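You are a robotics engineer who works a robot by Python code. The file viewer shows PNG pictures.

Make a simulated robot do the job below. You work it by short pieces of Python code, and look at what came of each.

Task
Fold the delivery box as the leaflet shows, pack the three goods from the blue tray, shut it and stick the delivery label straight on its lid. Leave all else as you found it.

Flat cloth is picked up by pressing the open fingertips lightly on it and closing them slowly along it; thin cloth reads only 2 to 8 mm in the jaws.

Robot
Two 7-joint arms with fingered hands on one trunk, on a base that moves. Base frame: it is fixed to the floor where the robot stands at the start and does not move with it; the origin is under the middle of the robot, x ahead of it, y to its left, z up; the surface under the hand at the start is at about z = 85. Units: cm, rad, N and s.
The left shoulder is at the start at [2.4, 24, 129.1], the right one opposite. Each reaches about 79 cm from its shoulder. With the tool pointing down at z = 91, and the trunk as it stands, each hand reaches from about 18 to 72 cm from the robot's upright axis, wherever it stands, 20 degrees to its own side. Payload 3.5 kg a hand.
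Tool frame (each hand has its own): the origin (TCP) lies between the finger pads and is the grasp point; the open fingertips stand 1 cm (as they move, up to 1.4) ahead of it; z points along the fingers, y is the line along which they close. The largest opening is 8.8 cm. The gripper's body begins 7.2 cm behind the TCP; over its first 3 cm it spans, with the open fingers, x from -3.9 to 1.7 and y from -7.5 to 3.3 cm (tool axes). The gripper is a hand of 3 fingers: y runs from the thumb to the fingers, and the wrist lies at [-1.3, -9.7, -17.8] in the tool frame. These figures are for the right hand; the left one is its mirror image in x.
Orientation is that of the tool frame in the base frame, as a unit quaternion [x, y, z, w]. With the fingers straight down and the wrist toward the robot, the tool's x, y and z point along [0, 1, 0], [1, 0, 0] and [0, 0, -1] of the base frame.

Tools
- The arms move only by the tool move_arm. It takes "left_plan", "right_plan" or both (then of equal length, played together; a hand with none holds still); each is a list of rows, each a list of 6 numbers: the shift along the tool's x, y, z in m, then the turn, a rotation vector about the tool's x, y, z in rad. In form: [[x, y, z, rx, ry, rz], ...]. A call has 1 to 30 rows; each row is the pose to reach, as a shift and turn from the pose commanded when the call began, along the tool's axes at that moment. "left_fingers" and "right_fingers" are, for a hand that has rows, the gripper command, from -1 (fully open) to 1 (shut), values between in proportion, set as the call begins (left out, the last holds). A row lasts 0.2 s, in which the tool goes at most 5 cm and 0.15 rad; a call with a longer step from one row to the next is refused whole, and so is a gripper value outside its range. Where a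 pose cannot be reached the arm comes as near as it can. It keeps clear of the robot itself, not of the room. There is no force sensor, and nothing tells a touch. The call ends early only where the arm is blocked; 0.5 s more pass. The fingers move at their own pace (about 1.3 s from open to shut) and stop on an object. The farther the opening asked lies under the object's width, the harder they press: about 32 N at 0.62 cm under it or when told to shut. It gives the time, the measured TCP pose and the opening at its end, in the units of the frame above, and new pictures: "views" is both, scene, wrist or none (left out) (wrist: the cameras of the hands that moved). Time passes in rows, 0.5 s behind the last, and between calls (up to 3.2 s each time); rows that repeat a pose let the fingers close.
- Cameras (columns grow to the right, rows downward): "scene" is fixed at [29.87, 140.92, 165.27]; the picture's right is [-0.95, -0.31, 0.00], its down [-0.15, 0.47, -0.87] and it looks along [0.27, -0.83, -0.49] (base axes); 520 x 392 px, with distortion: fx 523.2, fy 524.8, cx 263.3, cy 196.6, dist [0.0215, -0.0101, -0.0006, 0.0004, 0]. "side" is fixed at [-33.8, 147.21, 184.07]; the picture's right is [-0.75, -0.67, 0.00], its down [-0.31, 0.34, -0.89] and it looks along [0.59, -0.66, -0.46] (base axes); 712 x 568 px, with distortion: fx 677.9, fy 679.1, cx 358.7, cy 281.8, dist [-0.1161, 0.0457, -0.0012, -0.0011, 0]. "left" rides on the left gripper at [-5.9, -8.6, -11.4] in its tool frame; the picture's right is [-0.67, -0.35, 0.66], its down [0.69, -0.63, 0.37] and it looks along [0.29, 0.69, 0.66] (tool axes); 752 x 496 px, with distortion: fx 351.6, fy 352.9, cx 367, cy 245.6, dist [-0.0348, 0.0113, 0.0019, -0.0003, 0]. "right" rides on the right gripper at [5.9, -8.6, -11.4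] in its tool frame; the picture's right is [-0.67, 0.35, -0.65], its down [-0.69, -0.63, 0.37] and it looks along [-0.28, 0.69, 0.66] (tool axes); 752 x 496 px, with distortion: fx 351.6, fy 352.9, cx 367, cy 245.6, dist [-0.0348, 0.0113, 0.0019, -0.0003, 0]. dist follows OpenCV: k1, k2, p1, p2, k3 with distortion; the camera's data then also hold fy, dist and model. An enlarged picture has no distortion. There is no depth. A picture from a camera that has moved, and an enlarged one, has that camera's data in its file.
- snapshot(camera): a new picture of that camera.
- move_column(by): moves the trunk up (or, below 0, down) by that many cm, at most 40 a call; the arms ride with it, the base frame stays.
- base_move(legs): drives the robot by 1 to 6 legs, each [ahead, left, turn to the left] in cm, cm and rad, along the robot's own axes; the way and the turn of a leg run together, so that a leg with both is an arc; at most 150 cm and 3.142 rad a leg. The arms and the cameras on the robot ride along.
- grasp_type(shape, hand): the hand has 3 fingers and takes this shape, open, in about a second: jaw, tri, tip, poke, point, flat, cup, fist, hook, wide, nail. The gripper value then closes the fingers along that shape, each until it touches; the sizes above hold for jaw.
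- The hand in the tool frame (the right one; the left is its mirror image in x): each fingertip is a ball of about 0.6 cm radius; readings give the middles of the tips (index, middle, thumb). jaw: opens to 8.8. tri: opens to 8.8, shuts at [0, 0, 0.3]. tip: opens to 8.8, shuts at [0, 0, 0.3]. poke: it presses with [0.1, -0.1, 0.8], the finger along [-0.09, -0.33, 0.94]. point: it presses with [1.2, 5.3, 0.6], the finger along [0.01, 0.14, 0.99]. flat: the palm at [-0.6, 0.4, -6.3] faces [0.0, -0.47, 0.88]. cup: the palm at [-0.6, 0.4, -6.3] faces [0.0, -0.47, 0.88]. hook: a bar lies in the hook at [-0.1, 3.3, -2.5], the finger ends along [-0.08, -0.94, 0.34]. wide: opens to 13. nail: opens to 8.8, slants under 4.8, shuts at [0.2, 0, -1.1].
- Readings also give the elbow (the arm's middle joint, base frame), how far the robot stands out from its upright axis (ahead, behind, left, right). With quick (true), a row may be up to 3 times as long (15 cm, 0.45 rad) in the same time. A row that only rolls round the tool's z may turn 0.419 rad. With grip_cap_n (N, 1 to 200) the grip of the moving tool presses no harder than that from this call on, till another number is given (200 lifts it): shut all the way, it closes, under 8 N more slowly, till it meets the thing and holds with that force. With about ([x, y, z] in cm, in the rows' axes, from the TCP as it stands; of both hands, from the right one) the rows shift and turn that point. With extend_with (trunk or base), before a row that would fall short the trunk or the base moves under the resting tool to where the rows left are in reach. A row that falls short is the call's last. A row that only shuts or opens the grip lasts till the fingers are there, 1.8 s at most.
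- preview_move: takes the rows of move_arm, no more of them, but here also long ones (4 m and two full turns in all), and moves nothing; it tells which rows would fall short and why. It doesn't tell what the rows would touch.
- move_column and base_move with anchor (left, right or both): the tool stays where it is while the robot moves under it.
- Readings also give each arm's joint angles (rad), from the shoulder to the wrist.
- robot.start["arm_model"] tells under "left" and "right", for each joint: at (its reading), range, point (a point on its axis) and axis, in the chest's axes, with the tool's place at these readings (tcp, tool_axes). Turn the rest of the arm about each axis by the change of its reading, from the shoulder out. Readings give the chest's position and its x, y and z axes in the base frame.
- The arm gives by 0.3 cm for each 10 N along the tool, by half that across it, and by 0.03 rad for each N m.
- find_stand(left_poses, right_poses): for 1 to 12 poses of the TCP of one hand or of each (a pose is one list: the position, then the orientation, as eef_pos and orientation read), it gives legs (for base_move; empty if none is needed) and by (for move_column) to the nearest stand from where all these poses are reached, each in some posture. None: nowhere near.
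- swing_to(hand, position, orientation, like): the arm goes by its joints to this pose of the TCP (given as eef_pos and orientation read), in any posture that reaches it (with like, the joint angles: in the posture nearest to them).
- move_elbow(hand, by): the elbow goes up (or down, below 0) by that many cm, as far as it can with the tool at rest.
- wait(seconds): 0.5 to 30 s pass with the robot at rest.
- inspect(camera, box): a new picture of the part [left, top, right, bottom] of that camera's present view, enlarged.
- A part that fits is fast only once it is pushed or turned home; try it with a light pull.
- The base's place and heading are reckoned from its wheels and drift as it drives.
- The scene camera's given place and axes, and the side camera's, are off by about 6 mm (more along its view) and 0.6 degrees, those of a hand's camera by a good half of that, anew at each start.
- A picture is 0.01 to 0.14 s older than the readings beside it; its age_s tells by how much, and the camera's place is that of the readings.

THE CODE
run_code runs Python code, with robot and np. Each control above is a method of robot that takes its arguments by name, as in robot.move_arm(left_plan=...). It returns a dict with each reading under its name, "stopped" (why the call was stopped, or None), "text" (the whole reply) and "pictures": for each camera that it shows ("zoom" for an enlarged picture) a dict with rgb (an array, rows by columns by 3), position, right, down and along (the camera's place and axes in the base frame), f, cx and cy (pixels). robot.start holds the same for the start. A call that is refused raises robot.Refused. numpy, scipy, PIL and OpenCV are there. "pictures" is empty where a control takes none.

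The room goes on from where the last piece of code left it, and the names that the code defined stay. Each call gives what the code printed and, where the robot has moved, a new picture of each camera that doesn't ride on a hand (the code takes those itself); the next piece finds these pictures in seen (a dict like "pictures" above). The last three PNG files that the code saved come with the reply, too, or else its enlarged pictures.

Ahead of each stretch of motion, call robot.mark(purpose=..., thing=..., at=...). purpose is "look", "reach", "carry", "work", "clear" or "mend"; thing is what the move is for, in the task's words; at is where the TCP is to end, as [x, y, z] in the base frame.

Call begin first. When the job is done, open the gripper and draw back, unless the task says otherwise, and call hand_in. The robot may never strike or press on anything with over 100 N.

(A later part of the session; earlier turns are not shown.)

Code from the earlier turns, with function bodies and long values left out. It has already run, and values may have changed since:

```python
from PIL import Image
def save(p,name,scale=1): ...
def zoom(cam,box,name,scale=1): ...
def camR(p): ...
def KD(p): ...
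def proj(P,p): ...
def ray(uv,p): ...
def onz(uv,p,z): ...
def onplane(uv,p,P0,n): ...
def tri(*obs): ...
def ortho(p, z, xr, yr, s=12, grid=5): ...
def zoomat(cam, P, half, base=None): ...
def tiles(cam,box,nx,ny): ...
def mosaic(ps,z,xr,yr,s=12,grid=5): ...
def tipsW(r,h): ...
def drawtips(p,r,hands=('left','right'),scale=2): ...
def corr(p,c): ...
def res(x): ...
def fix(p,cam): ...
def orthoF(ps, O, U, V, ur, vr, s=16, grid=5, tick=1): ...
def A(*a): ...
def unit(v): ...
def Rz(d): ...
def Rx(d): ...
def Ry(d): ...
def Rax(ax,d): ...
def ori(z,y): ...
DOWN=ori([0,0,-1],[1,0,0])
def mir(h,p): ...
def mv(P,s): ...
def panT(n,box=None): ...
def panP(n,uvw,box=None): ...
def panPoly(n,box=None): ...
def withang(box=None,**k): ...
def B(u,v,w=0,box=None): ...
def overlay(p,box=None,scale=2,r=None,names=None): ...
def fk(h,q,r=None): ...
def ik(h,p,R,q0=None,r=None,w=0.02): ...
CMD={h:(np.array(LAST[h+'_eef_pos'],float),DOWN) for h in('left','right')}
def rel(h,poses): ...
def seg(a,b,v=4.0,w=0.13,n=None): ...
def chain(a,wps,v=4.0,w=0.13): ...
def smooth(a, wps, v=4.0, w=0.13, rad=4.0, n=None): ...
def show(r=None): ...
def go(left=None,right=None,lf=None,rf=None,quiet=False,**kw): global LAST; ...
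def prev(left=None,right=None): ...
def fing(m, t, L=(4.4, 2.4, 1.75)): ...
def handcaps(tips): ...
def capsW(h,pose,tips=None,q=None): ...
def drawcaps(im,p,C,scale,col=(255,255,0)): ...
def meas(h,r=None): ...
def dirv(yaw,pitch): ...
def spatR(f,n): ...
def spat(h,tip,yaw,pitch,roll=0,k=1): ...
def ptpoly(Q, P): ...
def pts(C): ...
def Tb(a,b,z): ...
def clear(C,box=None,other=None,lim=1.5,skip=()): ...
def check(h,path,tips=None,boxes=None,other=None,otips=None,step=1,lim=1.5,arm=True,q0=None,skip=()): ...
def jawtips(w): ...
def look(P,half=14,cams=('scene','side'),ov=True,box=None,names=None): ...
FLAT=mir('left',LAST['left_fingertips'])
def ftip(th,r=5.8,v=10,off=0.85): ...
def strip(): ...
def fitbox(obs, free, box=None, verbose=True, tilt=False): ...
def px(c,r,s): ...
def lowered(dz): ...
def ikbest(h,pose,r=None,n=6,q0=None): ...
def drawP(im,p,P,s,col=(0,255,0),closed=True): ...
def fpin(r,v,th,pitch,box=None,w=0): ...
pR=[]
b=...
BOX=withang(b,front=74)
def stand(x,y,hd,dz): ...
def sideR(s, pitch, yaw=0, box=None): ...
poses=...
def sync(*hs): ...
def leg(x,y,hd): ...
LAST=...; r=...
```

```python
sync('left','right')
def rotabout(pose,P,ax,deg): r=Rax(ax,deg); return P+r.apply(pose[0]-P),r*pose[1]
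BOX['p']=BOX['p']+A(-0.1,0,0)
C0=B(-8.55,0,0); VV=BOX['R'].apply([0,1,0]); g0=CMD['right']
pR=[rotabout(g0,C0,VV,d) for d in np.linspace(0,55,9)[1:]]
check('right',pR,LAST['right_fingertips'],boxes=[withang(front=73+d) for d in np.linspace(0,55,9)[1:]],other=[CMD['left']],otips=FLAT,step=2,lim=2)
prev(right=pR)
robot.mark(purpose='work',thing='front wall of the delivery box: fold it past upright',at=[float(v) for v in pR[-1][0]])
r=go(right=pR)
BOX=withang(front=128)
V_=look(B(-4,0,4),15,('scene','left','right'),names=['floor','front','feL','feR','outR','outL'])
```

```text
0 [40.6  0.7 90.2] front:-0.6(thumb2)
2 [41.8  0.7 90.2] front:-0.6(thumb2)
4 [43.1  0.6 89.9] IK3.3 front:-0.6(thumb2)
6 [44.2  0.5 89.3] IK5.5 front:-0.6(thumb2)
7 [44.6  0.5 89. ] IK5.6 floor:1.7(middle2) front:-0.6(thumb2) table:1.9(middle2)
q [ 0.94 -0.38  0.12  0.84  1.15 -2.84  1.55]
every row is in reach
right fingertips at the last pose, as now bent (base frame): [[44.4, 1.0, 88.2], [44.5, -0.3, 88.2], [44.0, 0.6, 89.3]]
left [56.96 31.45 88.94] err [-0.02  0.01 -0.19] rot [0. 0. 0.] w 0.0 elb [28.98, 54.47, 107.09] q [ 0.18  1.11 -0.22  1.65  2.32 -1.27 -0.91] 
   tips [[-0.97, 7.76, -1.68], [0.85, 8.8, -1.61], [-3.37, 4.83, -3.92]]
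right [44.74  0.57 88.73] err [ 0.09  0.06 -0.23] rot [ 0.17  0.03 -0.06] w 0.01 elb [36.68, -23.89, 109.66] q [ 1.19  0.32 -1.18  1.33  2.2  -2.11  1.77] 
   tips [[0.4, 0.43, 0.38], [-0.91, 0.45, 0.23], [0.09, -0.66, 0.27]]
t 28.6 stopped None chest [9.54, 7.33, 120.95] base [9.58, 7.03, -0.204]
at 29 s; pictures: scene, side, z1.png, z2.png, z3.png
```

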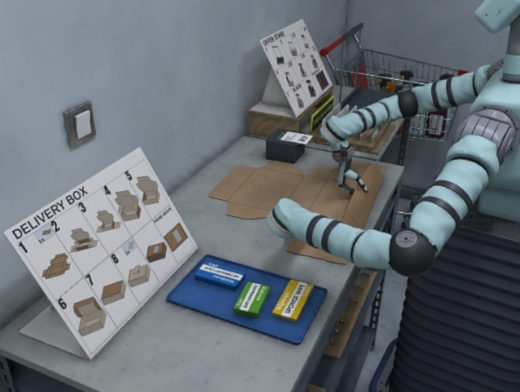

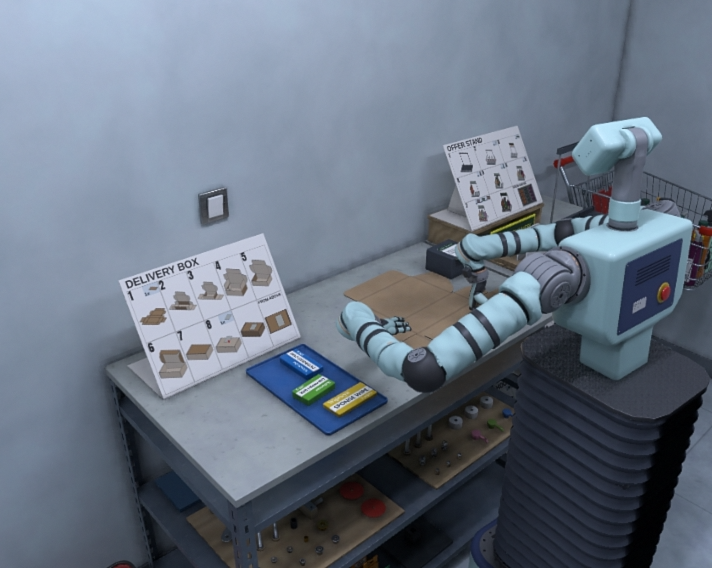

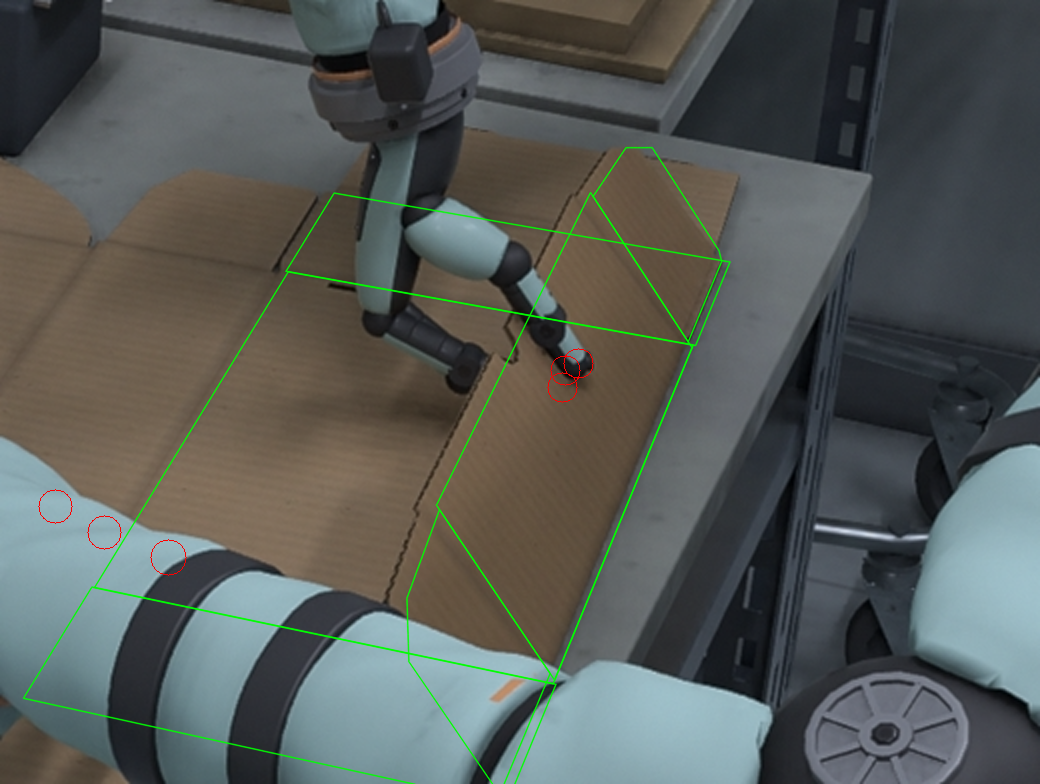

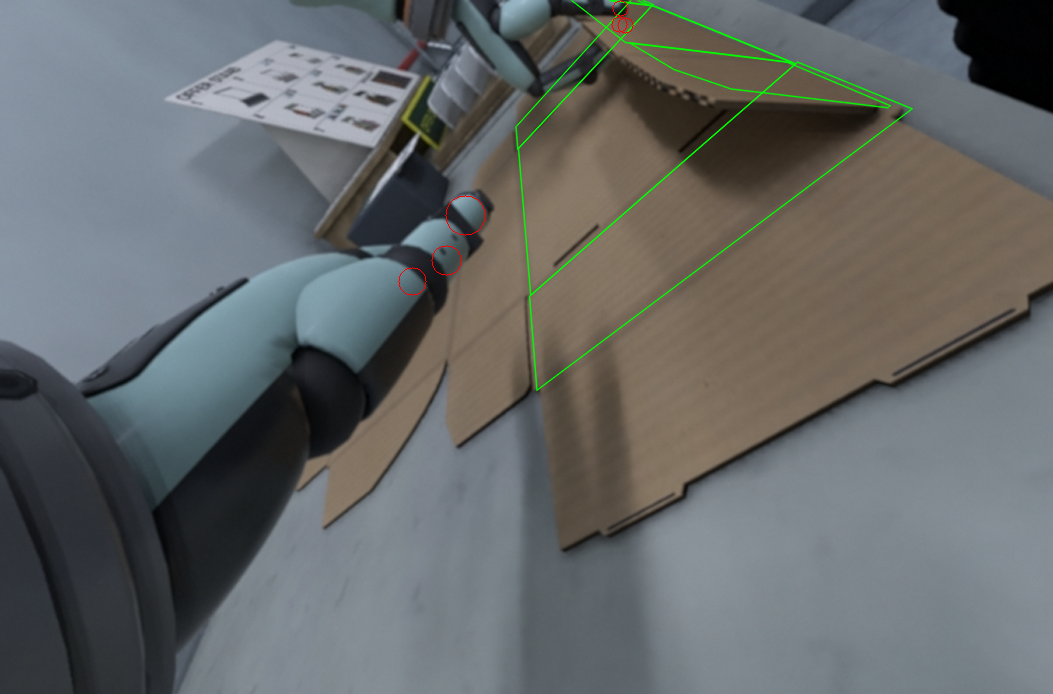

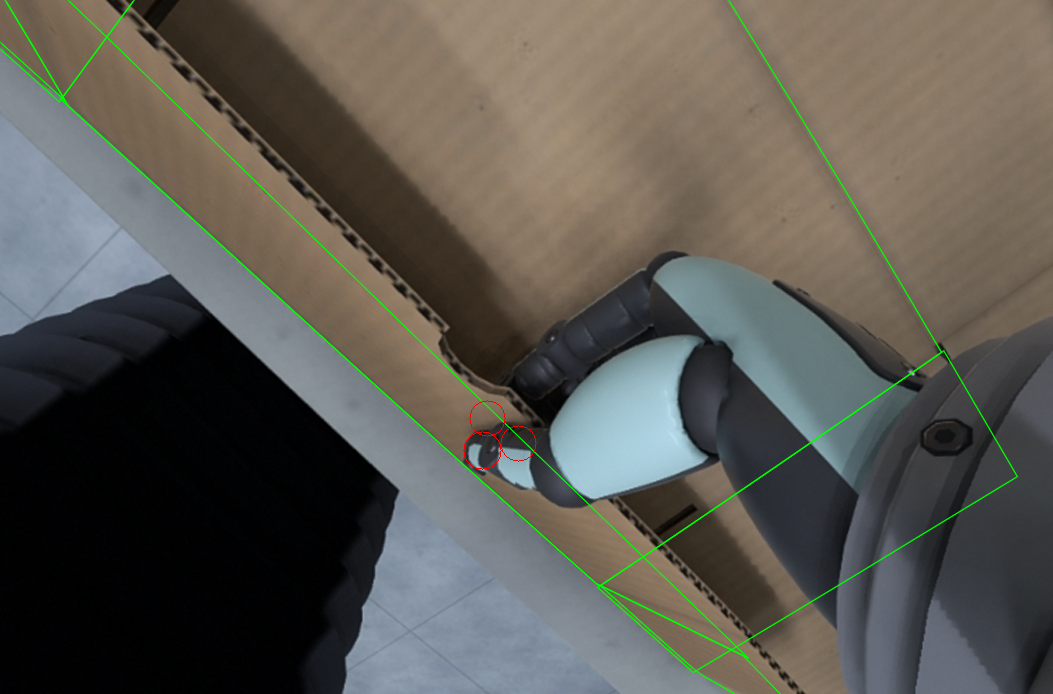

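```python
s_,r_,l_=V_['scene'],V_['right'],V_['left']
BOX=fitbox([('front',(-16.4,1.0,-.08),px(446,330,1.4),r_),('front',(-16.4,13.25),px(414,513,2),s_),('front',(-16.4,1.0),px(493,354,2),s_),('front',(-16.4,-13.25),px(572,195,2),s_),
 ('inL',(7.93,29.8,0),px(563,548,1.4),l_),('inR',(-7.93,-29.8,.08),px(738,175,2),s_),('floor',(4.54,12.9,.08),px(576,246,1.4),l_),('floor',(-4.54,12.9,.08),px(702,131,1.4),l_)],['x','y','yaw','front'])
C0=B(-8.55,0,0); VV=BOX['R'].apply([0,1,0]); g1=CMD['right']
back=[rotabout(g1,C0,VV,-d) for d in np.linspace(0,56,9)[1:]]
up=back[-1]; pR=back+[(up[0]+A(0.25*k,0,2.0*k),up[1]) for k in range(1,6)]
pL=smooth(CMD['left'],[spat('left',B(15,24,9),-90,22),spat('left',B(16,23.5,6.5),-93,22)],v=1.5,w=0.06)
print(len(pL)); check('left',pL,FLAT,boxes=withang(front=92),step=3,lim=3); prev(pL,pR)
robot.mark(purpose='work',thing='delivery box: lift its front so that the back wall can be got under',at=[float(v) for v in pR[-1][0]])
r=go(pL,pR)
BFLAT=withang(front=92)
V_=look(B(12,0,4),26,('scene','side','left'),box=BFLAT,ov=False)
```

```text
p [50.23  2.99 85.05] ypr [-2.96  0.    0.  ] {'front': np.float64(132.1)} 
res [ 0.2   0.03  0.08 -0.16  0.01 -0.03 -0.04  0.04 -0.11  0.2   0.05 -0.06 -0.1   0.1   0.33 -0.12]
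9
0 [58.2 31.8 89.3] 
3 [62.  33.1 89.6] 
6 [65.4 34.  89.2] 
8 [66.9 33.8 87.5] 
q [ 0.71  0.9  -0.4   0.83  2.51 -1.82 -1.12]
every row is in reach
left fingertips at the last pose, as now bent (base frame): [[65.4, 26.6, 91.1], [67.3, 25.4, 91.3], [63.2, 30.2, 92.4]]
right fingertips at the last pose, as now bent (base frame): [[41.6, 1.2, 99.3], [41.6, -0.1, 99.4], [40.5, 0.8, 99.5]]
left [66.9  33.6  87.35] err [ 0.01 -0.15 -0.16] rot [0.03 0.19 0.2 ] w 0.0 elb [40.43, 46.33, 107.6] q [ 0.7   0.9  -0.4   0.85  2.51 -1.81 -1.11] 
   tips [[-0.97, 7.76, -1.68], [0.85, 8.8, -1.61], [-3.37, 4.83, -3.92]]
right [41.31  0.78 99.55] err [ 0.01  0.03 -0.26] rot [-0.05  0.52 -0.21] w 0.01 elb [37.53, -27.96, 114.84] q [ 1.34  0.52 -1.25  2.34  1.69 -2.36  2.66] 
   tips [[0.5, 0.44, 0.34], [-0.87, 0.47, 0.31], [0.01, -0.57, 0.17]]
t 31.8 stopped None chest [9.44, 7.18, 120.88] base [9.58, 7.03, -0.204]
at 32 s; pictures: scene, side, z1.png, z2.png, z3.png
```

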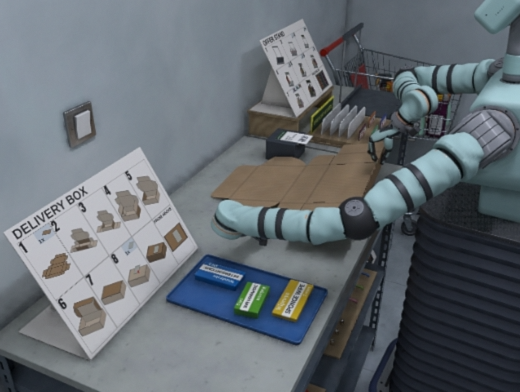

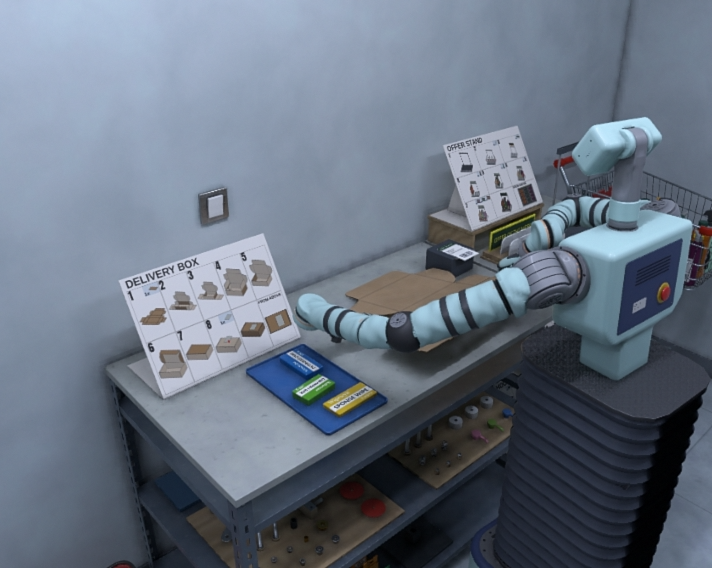

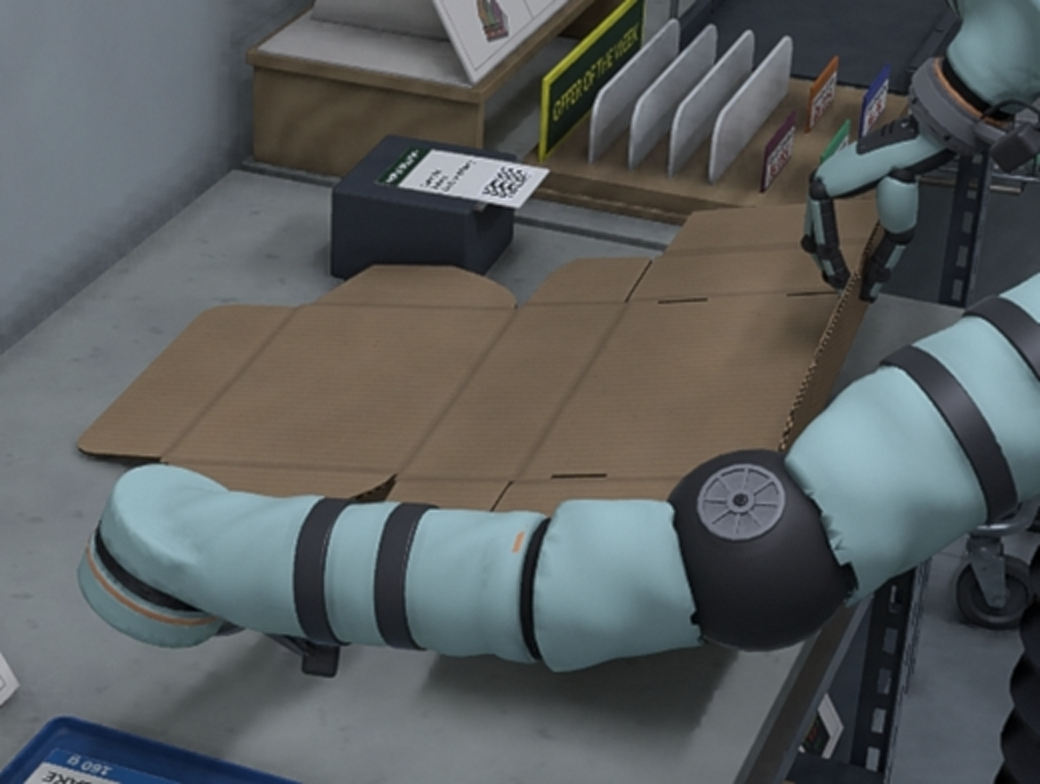

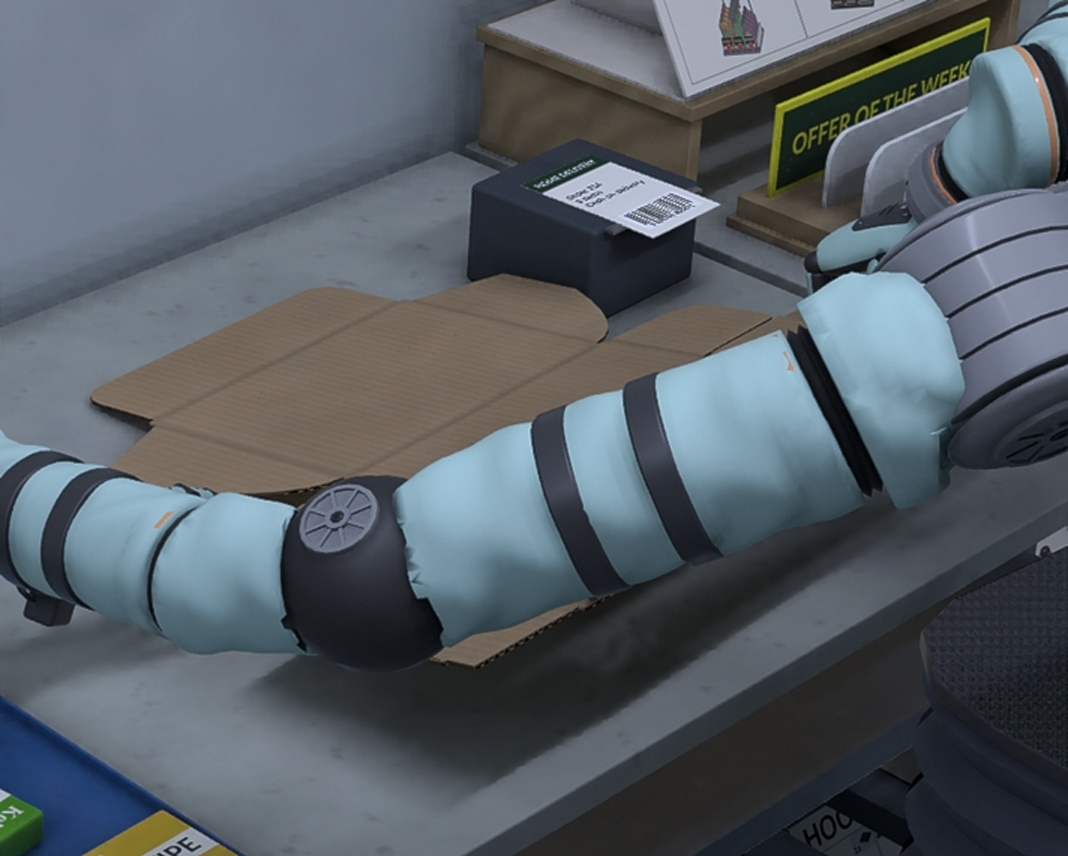

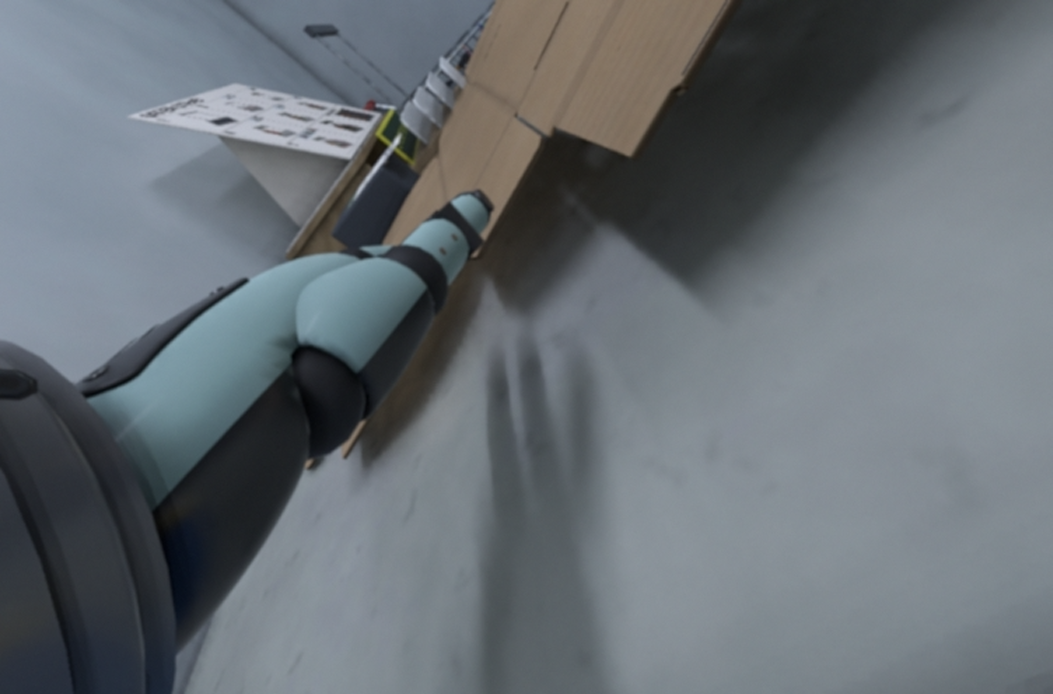

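```python
s_,d_,l_=V_['scene'],V_['side'],V_['left']
b0=dict(p=A(50.5,3,93),R=Rz(-3)*Ry(14),ang=dict(front=85,back=3,lid=3,tuck=1))
BL=fitbox([('floor',(4.54,12.9,.08),px(580,476,2),s_),('floor',(4.54,-12.9,.08),px(683,301,2),s_),('beR',(8.85,-20.9,.08),px(651,261,2),s_),('inR',(7.93,-29.8,.08),px(692,211,2),s_),
('flR',(30,-19.4,.08),px(371,266,2),s_),('flR',(30,-19.4,.08),px(500,274,1.5),d_),('lid',(33.2,12.45,.08),px(160,460,2),s_),('lid',(16.5,12.45,.08),px(398,474,2),s_),('lid',(16.5,-12.45,.08),px(517,305,2),s_),('lid',(16.5,-12.45,.08),px(606,341,1.5),d_),
('lid',(33.2,12.45,.08),px(153,426,1.5),d_),('tuck',(40,11.4,.08),px(79,442,2),s_),('tuck',(40,11.4,.08),px(91,397,1.5),d_),('inL',(-7.93,29.8,0),px(477,666,1.5),d_),
('inL',(7.93,29.8,0),px(630,155,1.4),l_),('beL',(8.85,20.9,.08),px(547,137,1.4),l_),('beL',(8.85,13.25,.08),px(516,115,1.4),l_),('beL',(14.6,21.3,0),px(478,257,1.4),l_),('flL',(30,19.4,0),px(347,456,1.4),l_),
('front',(-16.4,13.25),px(781,440,2),s_)],['x','y','z','yaw','pitch','roll','back','lid','tuck','front'],b0)
for n,uv in(('floor',(-8.55,0)),('back',(8.55,13.25)),('back',(16.5,13.25)),('beL',(14.6,21.3)),('beL',(8.85,21.3)),('inL',(7.93,29.8)),('flL',(23.7,19.4)),('lid',(33.2,0)),('tuck',(40.6,0))): print(n,uv,panP(n,list(uv)+[0],BL))
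Image.fromarray(overlay(s_,BL,2,LAST)).save('z1.png'); Image.fromarray(overlay(l_,BL,1.4,LAST)).save('z2.png')
```

```text
p [50.01  2.85 90.96] ypr [-2.78  3.46  0.22] {'front': np.float64(98.1), 'back': np.float64(-9.0), 'lid': np.float64(2.8), 'tuck': np.float64(2.3)} 
res [ 0.04  0.37  0.    0.49  0.01 -0.29  0.06  0.04  0.27  0.16  0.38  0.19  0.1   0.02  0.1  -0.23  0.01  0.21 -0.36  0.09 -0.02 -0.2  -0.17  0.25 -0.06 -0.21
  0.25  2.44 -0.06  0.11 -0.43  0.02 -0.36  0.12 -0.15  0.04 -0.27  0.22  0.01 -2.51]
floor (-8.55, 0) [41.49  3.27 91.48]
back (8.55, 13.25) [59.18 15.67 90.5 ]
back (16.5, 13.25) [66.93 15.3  88.78]
beL (14.6, 21.3) [65.47 23.43 89.22]
beL (8.85, 21.3) [59.87 23.7  90.46]
inL (7.93, 29.8) [59.37 32.23 90.6 ]
flL (23.7, 19.4) [74.32 21.1  87.6 ]
lid (33.2, 0) [82.73  1.27 85.94]
tuck (40.6, 0) [90.06  0.92 84.99]
at 32 s; pictures: z1.png, z2.png
```

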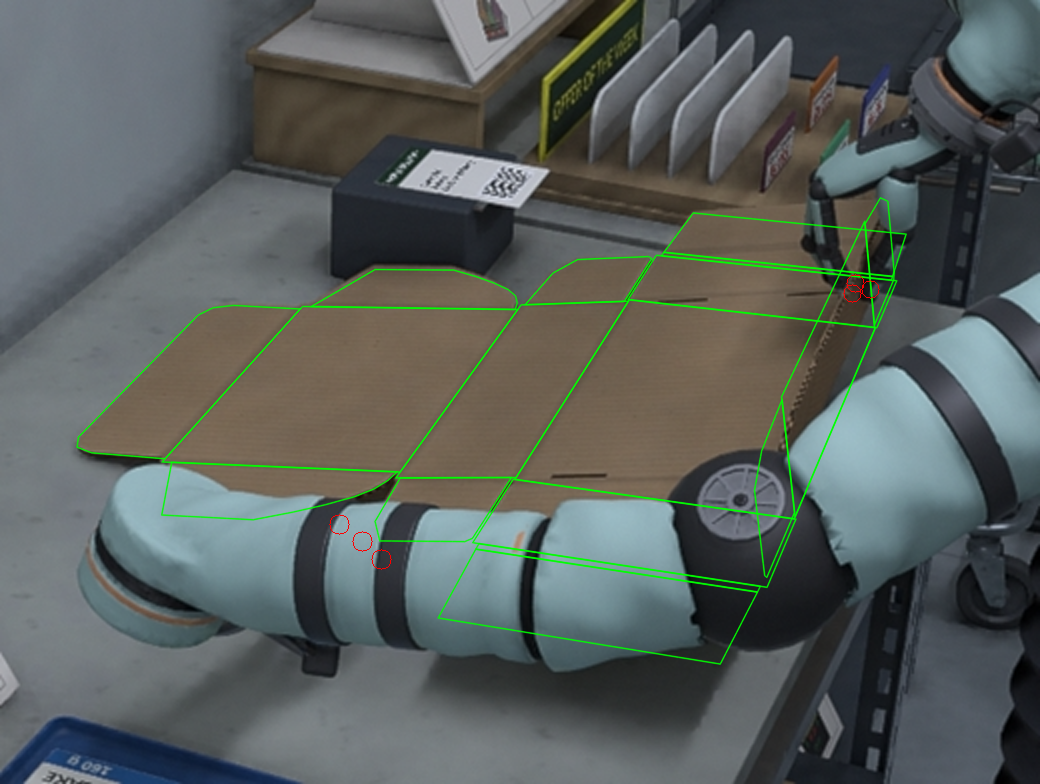

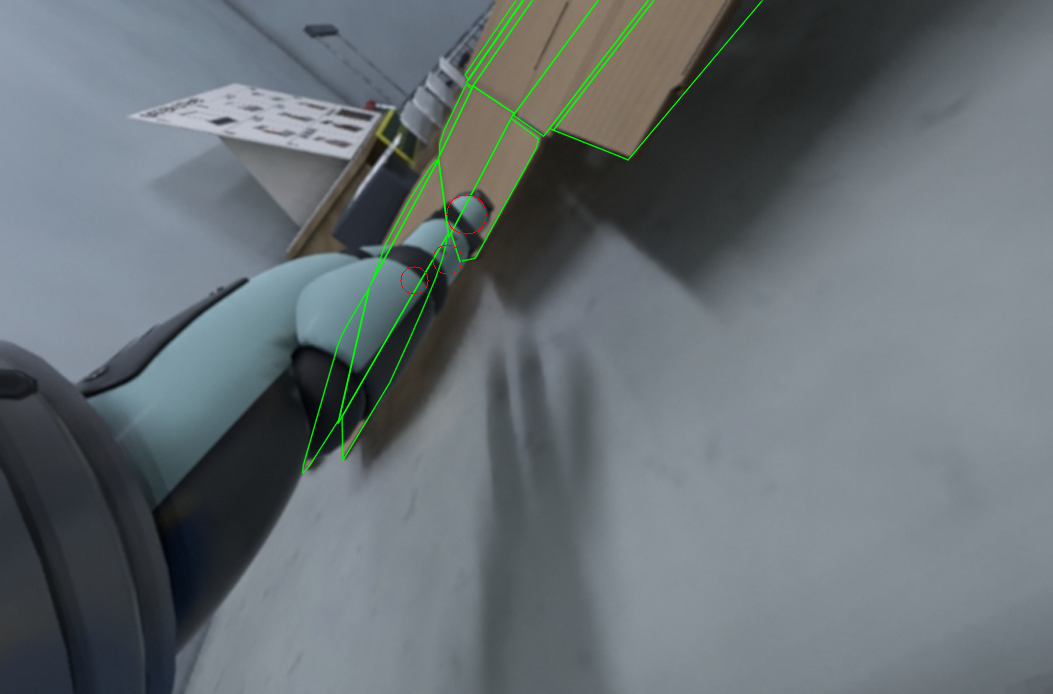

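```python
BL=fitbox([('floor',(4.54,12.9,.08),px(580,476,2),s_),('floor',(4.54,-12.9,.08),px(683,301,2),s_),('floor',(-4.54,-12.9,.08),px(811,294,2),s_),('beR',(8.85,-20.9,.08),px(651,261,2),s_),('inR',(7.93,-29.8,.08),px(692,211,2),s_),
('flR',(30,-19.4,.08),px(371,266,2),s_),('flR',(30,-19.4,.08),px(500,274,1.5),d_),('lid',(33.2,12.45,.08),px(160,460,2),s_),('lid',(16.5,12.45,.08),px(398,474,2),s_),('lid',(16.5,-12.45,.08),px(517,305,2),s_),('lid',(16.5,-12.45,.08),px(606,341,1.5),d_),
('lid',(33.2,12.45,.08),px(153,426,1.5),d_),('tuck',(40,11.4,.08),px(79,442,2),s_),('tuck',(40,11.4,.08),px(91,397,1.5),d_),
('inL',(7.93,29.8,0),px(630,155,1.4),l_),('beL',(8.85,20.9,.08),px(547,137,1.4),l_),('beL',(8.85,13.25,.08),px(516,115,1.4),l_),('beL',(14.6,21.3,0),px(478,257,1.4),l_),('flL',(30,19.4,0),px(347,456,1.4),l_)],['x','y','z','yaw','pitch','roll','back','lid','tuck'],b0)
for n,uv in(('floor',(-8.55,0)),('back',(8.55,13.25)),('back',(16.5,13.25)),('beL',(14.6,21.3)),('beL',(8.85,21.3)),('inL',(7.93,29.8)),('flL',(23.7,19.4)),('lid',(33.2,0)),('tuck',(40.6,0))): print(n,uv,panP(n,list(uv)+[0],BL))
Image.fromarray(overlay(s_,BL,2,LAST)).save('z1.png')
FLAT=mir('left',LAST['left_fingertips'])
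BF=withang(BFLAT,front=95)
pL=smooth(CMD['left'],[spat('left',B(15.8,22.3,1.3,BF),-93,21),spat('left',B(15.3,16,0.9,BF),-93,17),spat('left',B(15.2,10.3,0.9,BF),-93,15)],v=1.8,rad=1)
check('left',pL,FLAT,boxes=BL,lim=1.5)
```

```text
p [50.16  2.63 92.17] ypr [-2.38 13.45  0.05] {'front': 85, 'back': np.float64(2.8), 'lid': np.float64(1.1), 'tuck': np.float64(2.7)} 
res [ 0.15 -0.04 -0.06 -0.02  0.09 -0.01 -0.05 -0.18 -0.08  0.02  0.15  0.06  0.3   0.08  0.18  0.06  0.22 -0.21 -0.03  0.14 -0.36  0.02  0.04 -0.16 -0.13  0.24
 -0.04 -0.21  0.22  0.06 -0.1   0.06 -0.07  0.19  0.06 -0.05 -0.15  0.14]
floor (-8.55, 0) [41.85  2.98 94.16]
back (8.55, 13.25) [59.02 15.52 90.19]
back (16.5, 13.25) [66.83 15.2  88.73]
beL (14.6, 21.3) [65.3  23.32 89.08]
beL (8.85, 21.3) [59.65 23.56 90.14]
inL (7.93, 29.8) [59.11 32.08 90.35]
flL (23.7, 19.4) [74.18 21.05 87.54]
lid (33.2, 0) [82.73  1.28 85.96]
tuck (40.6, 0) [90.07  0.97 85.08]
0 [66.8 33.4 86. ] 
1 [66.8 32.9 84.2] 
2 [66.7 32.5 82.8] table:1.1(index3)
3 [66.6 31.4 82.1] table:0.5(index3)
4 [66.4 29.6 81.9] beL:0.9(index2) table:0.4(index3)
5 [66.2 28.1 81.7] beL:0.2(index2) table:0.3(index3)
6 [65.9 26.3 81.4] beL:-0.1(index1) table:0.1(index3)
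7 [65.8 24.8 81.3] beL:-0.1(index1) table:0.1(index3)
8 [65.7 23.3 81.2] beL:-0.1(index1) table:0.1(index3)
9 [65.6 21.5 81.1] back:1.5(index2) beL:-0.6(body) inL:0.9(body) flL:1.4(middle2) table:0.1(index3)
10 [65.5 20.  81.1] back:0.8(index2) lid:1.4(middle2) beL:-0.7(body) inL:0.1(body) flL:1.0(middle1) table:0.1(index3)
q [ 0.68  0.64 -0.44  0.86  2.36 -1.54 -1.23]
at 32 s; pictures: z1.png
```

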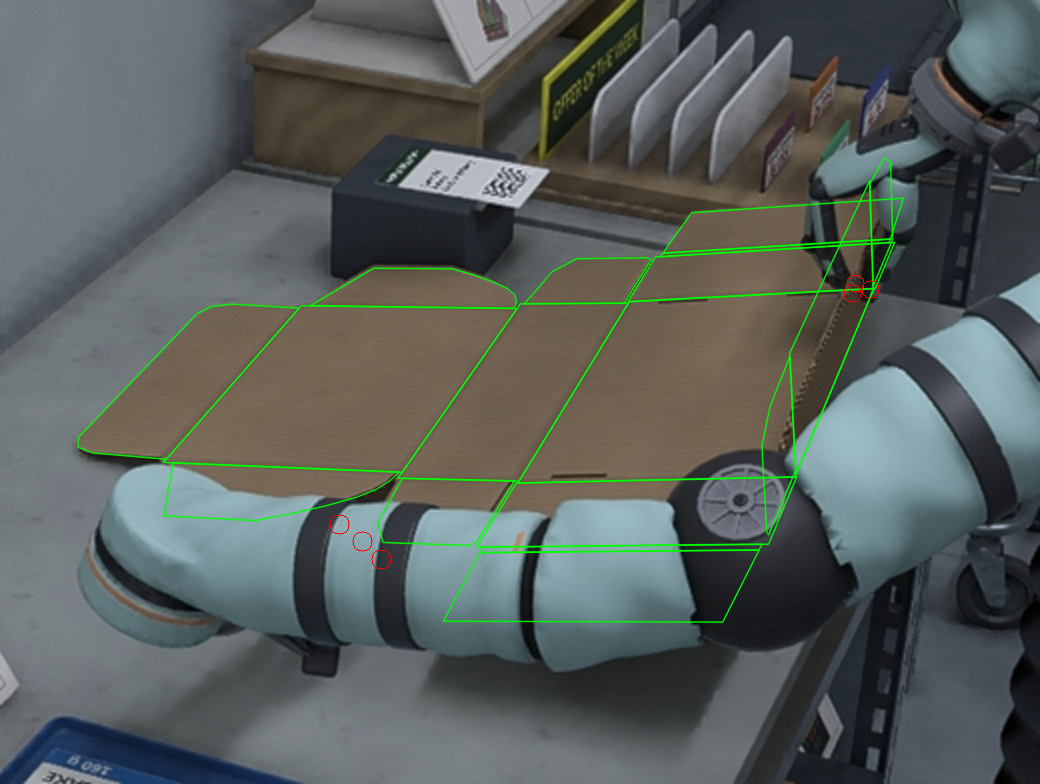

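```python
pL=smooth(CMD['left'],[spat('left',B(15.8,22.3,1.4,BF),-95,21),spat('left',B(15.3,16,1.15,BF),-97,16),spat('left',B(15.0,10.2,1.15,BF),-99,14)],v=1.9,rad=1)
check('left',pL,FLAT,boxes=BL,lim=1.5,step=3)
down=seg(CMD['right'],(up[0]+A(0.1,0,0.35),up[1]),v=2.0)
pR=[CMD['right']]*(len(pL)-1)+down
robot.mark(purpose='reach',thing='back wall of the delivery box: slide the left hand under it',at=[float(v) for v in pL[-1][0]])
r=go(pL,pR)
V_=look(B(12,0,4),26,('scene','left','right'),box=BF,ov=True)
```

```text
0 [66.9 33.3 85.7] 
3 [66.8 30.6 82.1] beL:1.3(index2) table:0.6(index3)
6 [66.4 25.1 81.4] beL:-0.3(index1) table:0.3(index3)
9 [66.1 19.9 81.2] back:0.6(index2) lid:1.2(middle2) beL:-0.8(body) flL:0.6(middle1) table:0.3(index3)
q [ 0.8   0.58 -0.45  0.61  2.44 -1.73 -1.31]
left [65.9  19.66 81.  ] err [-0.16 -0.2  -0.19] rot [-0.03  0.21 -0.06] w 0.0 elb [42.19, 37.15, 103.71] q [ 0.78  0.58 -0.41  0.65  2.4  -1.73 -1.28] 
   tips [[-0.97, 7.76, -1.68], [0.85, 8.8, -1.61], [-3.37, 4.83, -3.92]]
right [40.06  0.8  89.88] err [-0.09  0.05 -0.28] rot [ 0.02 -0.21  0.11] w 0.01 elb [33.97, -28.7, 106.43] q [ 1.06  0.47 -1.4   2.27  1.23 -2.25  2.49] 
   tips [[0.5, 0.44, 0.34], [-0.93, 0.56, 0.22], [0.01, -0.57, 0.17]]
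t 35.6 stopped None chest [9.43, 7.15, 120.88] base [9.58, 7.03, -0.204]
at 36 s; pictures: scene, side, z1.png, z2.png, z3.png
```

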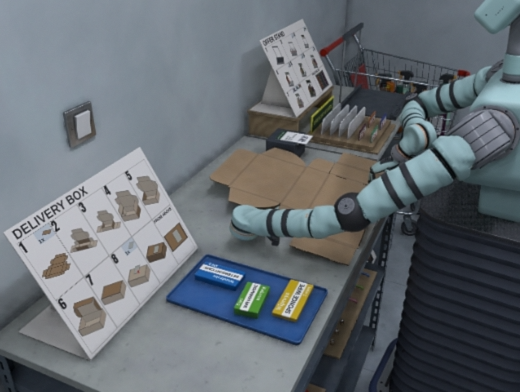

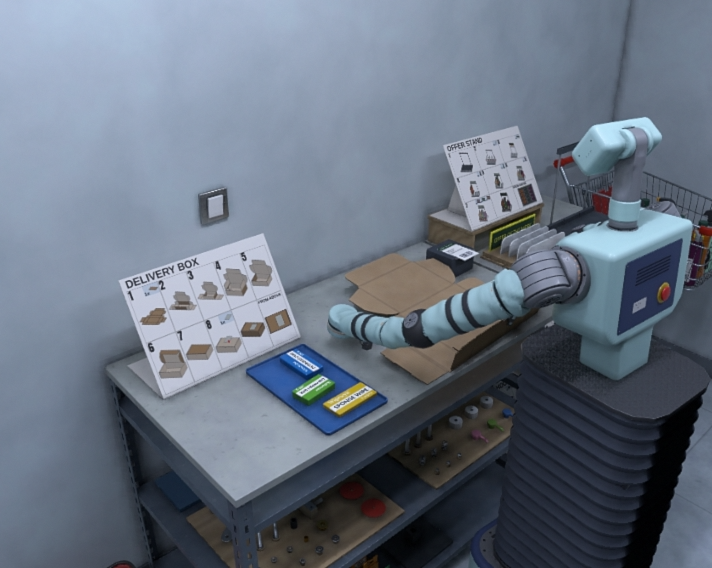

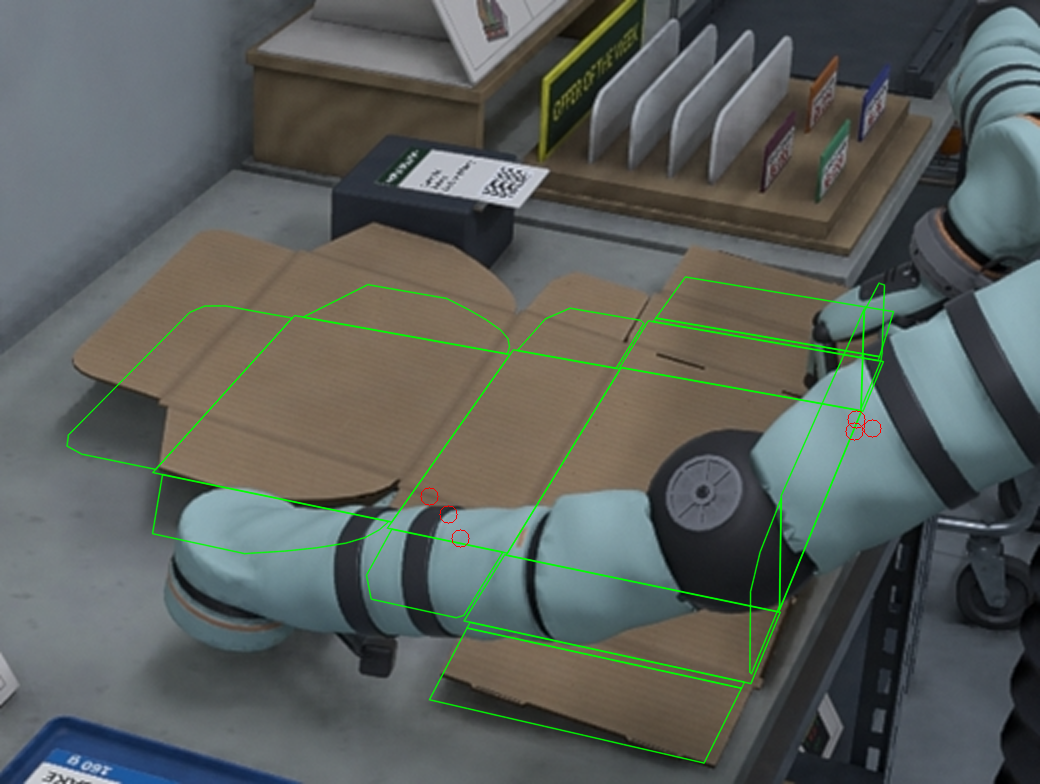

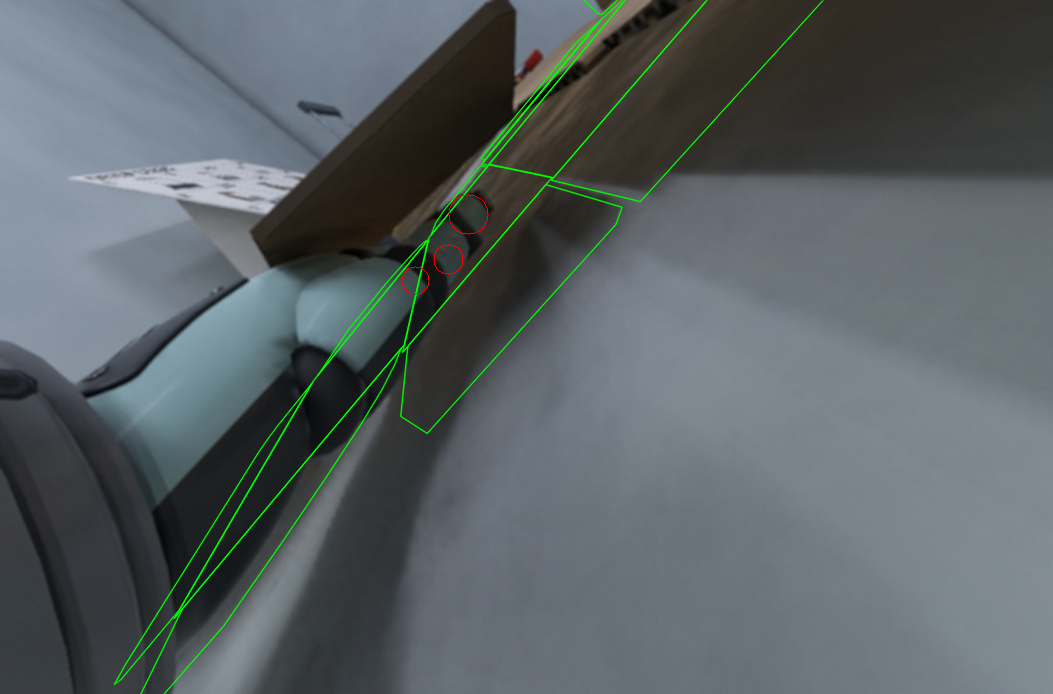

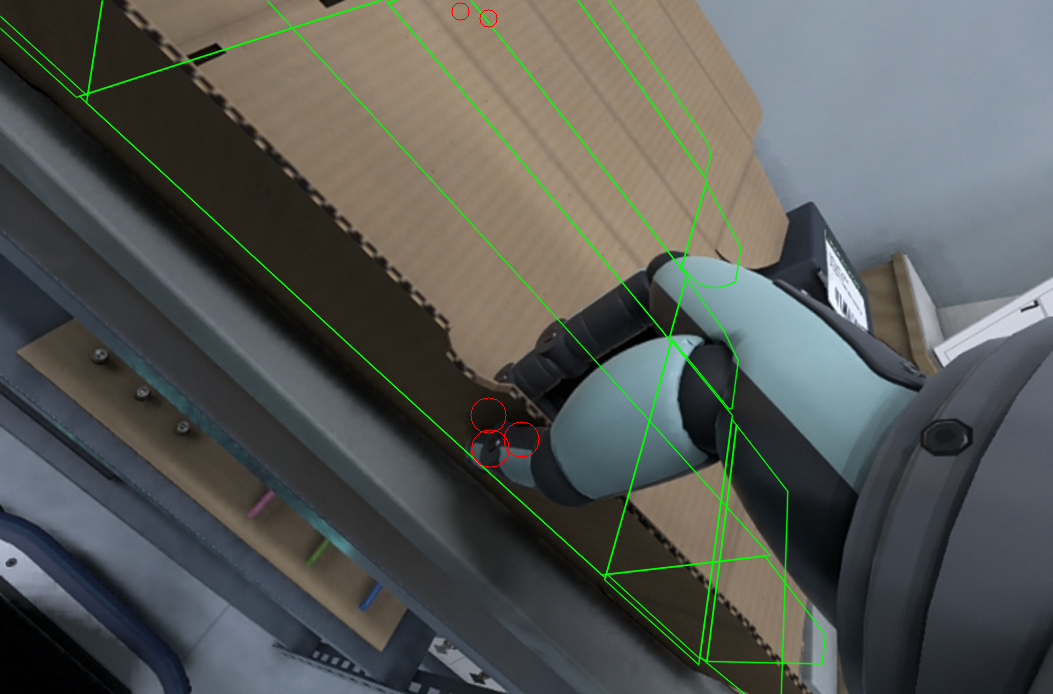

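```python
p,R=CMD['right']
robot.mark(purpose='clear',thing='front wall of the delivery box',at=[float(v) for v in p+A(1.5,1.5,6)])
r=go(right=[(p,R),(p,R),(p+A(0,0,1.5),R),(p+A(0.2,0.2,4),R),(p+A(1.5,1.5,6),R)],rf=1-2*4.5/8.8,quiet=True)
robot.mark(purpose='reach',thing='floor panel of the delivery box, at the back crease',at=[48,8,85.5])
r=robot.grasp_type(shape='flat',hand='right'); LAST=r; show()
V_=look(B(2,0,4),22,('scene','side','right'),box=BF,ov=False)
```

```text
left [65.92 19.66 81.  ] err [-0.14 -0.2  -0.19] rot [ 0.08  0.2  -0.07] w 0.0 elb [42.19, 37.15, 103.71] q [ 0.78  0.58 -0.41  0.65  2.4  -1.73 -1.28] 
   tips [[-0.97, 7.76, -1.68], [0.83, 8.86, -1.68], [-3.37, 4.83, -3.92]]
right [41.52  2.3  95.9 ] err [-0.13  0.05 -0.26] rot [0.28 0.19 0.27] w 8.06 elb [36.73, -26.96, 110.94] q [ 1.23  0.44 -1.29  2.27  1.53 -2.36  2.61] 
   tips [[0.9, 7.9, -1.75], [-0.94, 8.84, -1.35], [3.99, 4.49, -3.95]]
t 39.4 stopped None chest [9.46, 7.13, 120.87] base [9.58, 7.03, -0.204]
at 39 s; pictures: scene, side, z1.png, z2.png, z3.png
```

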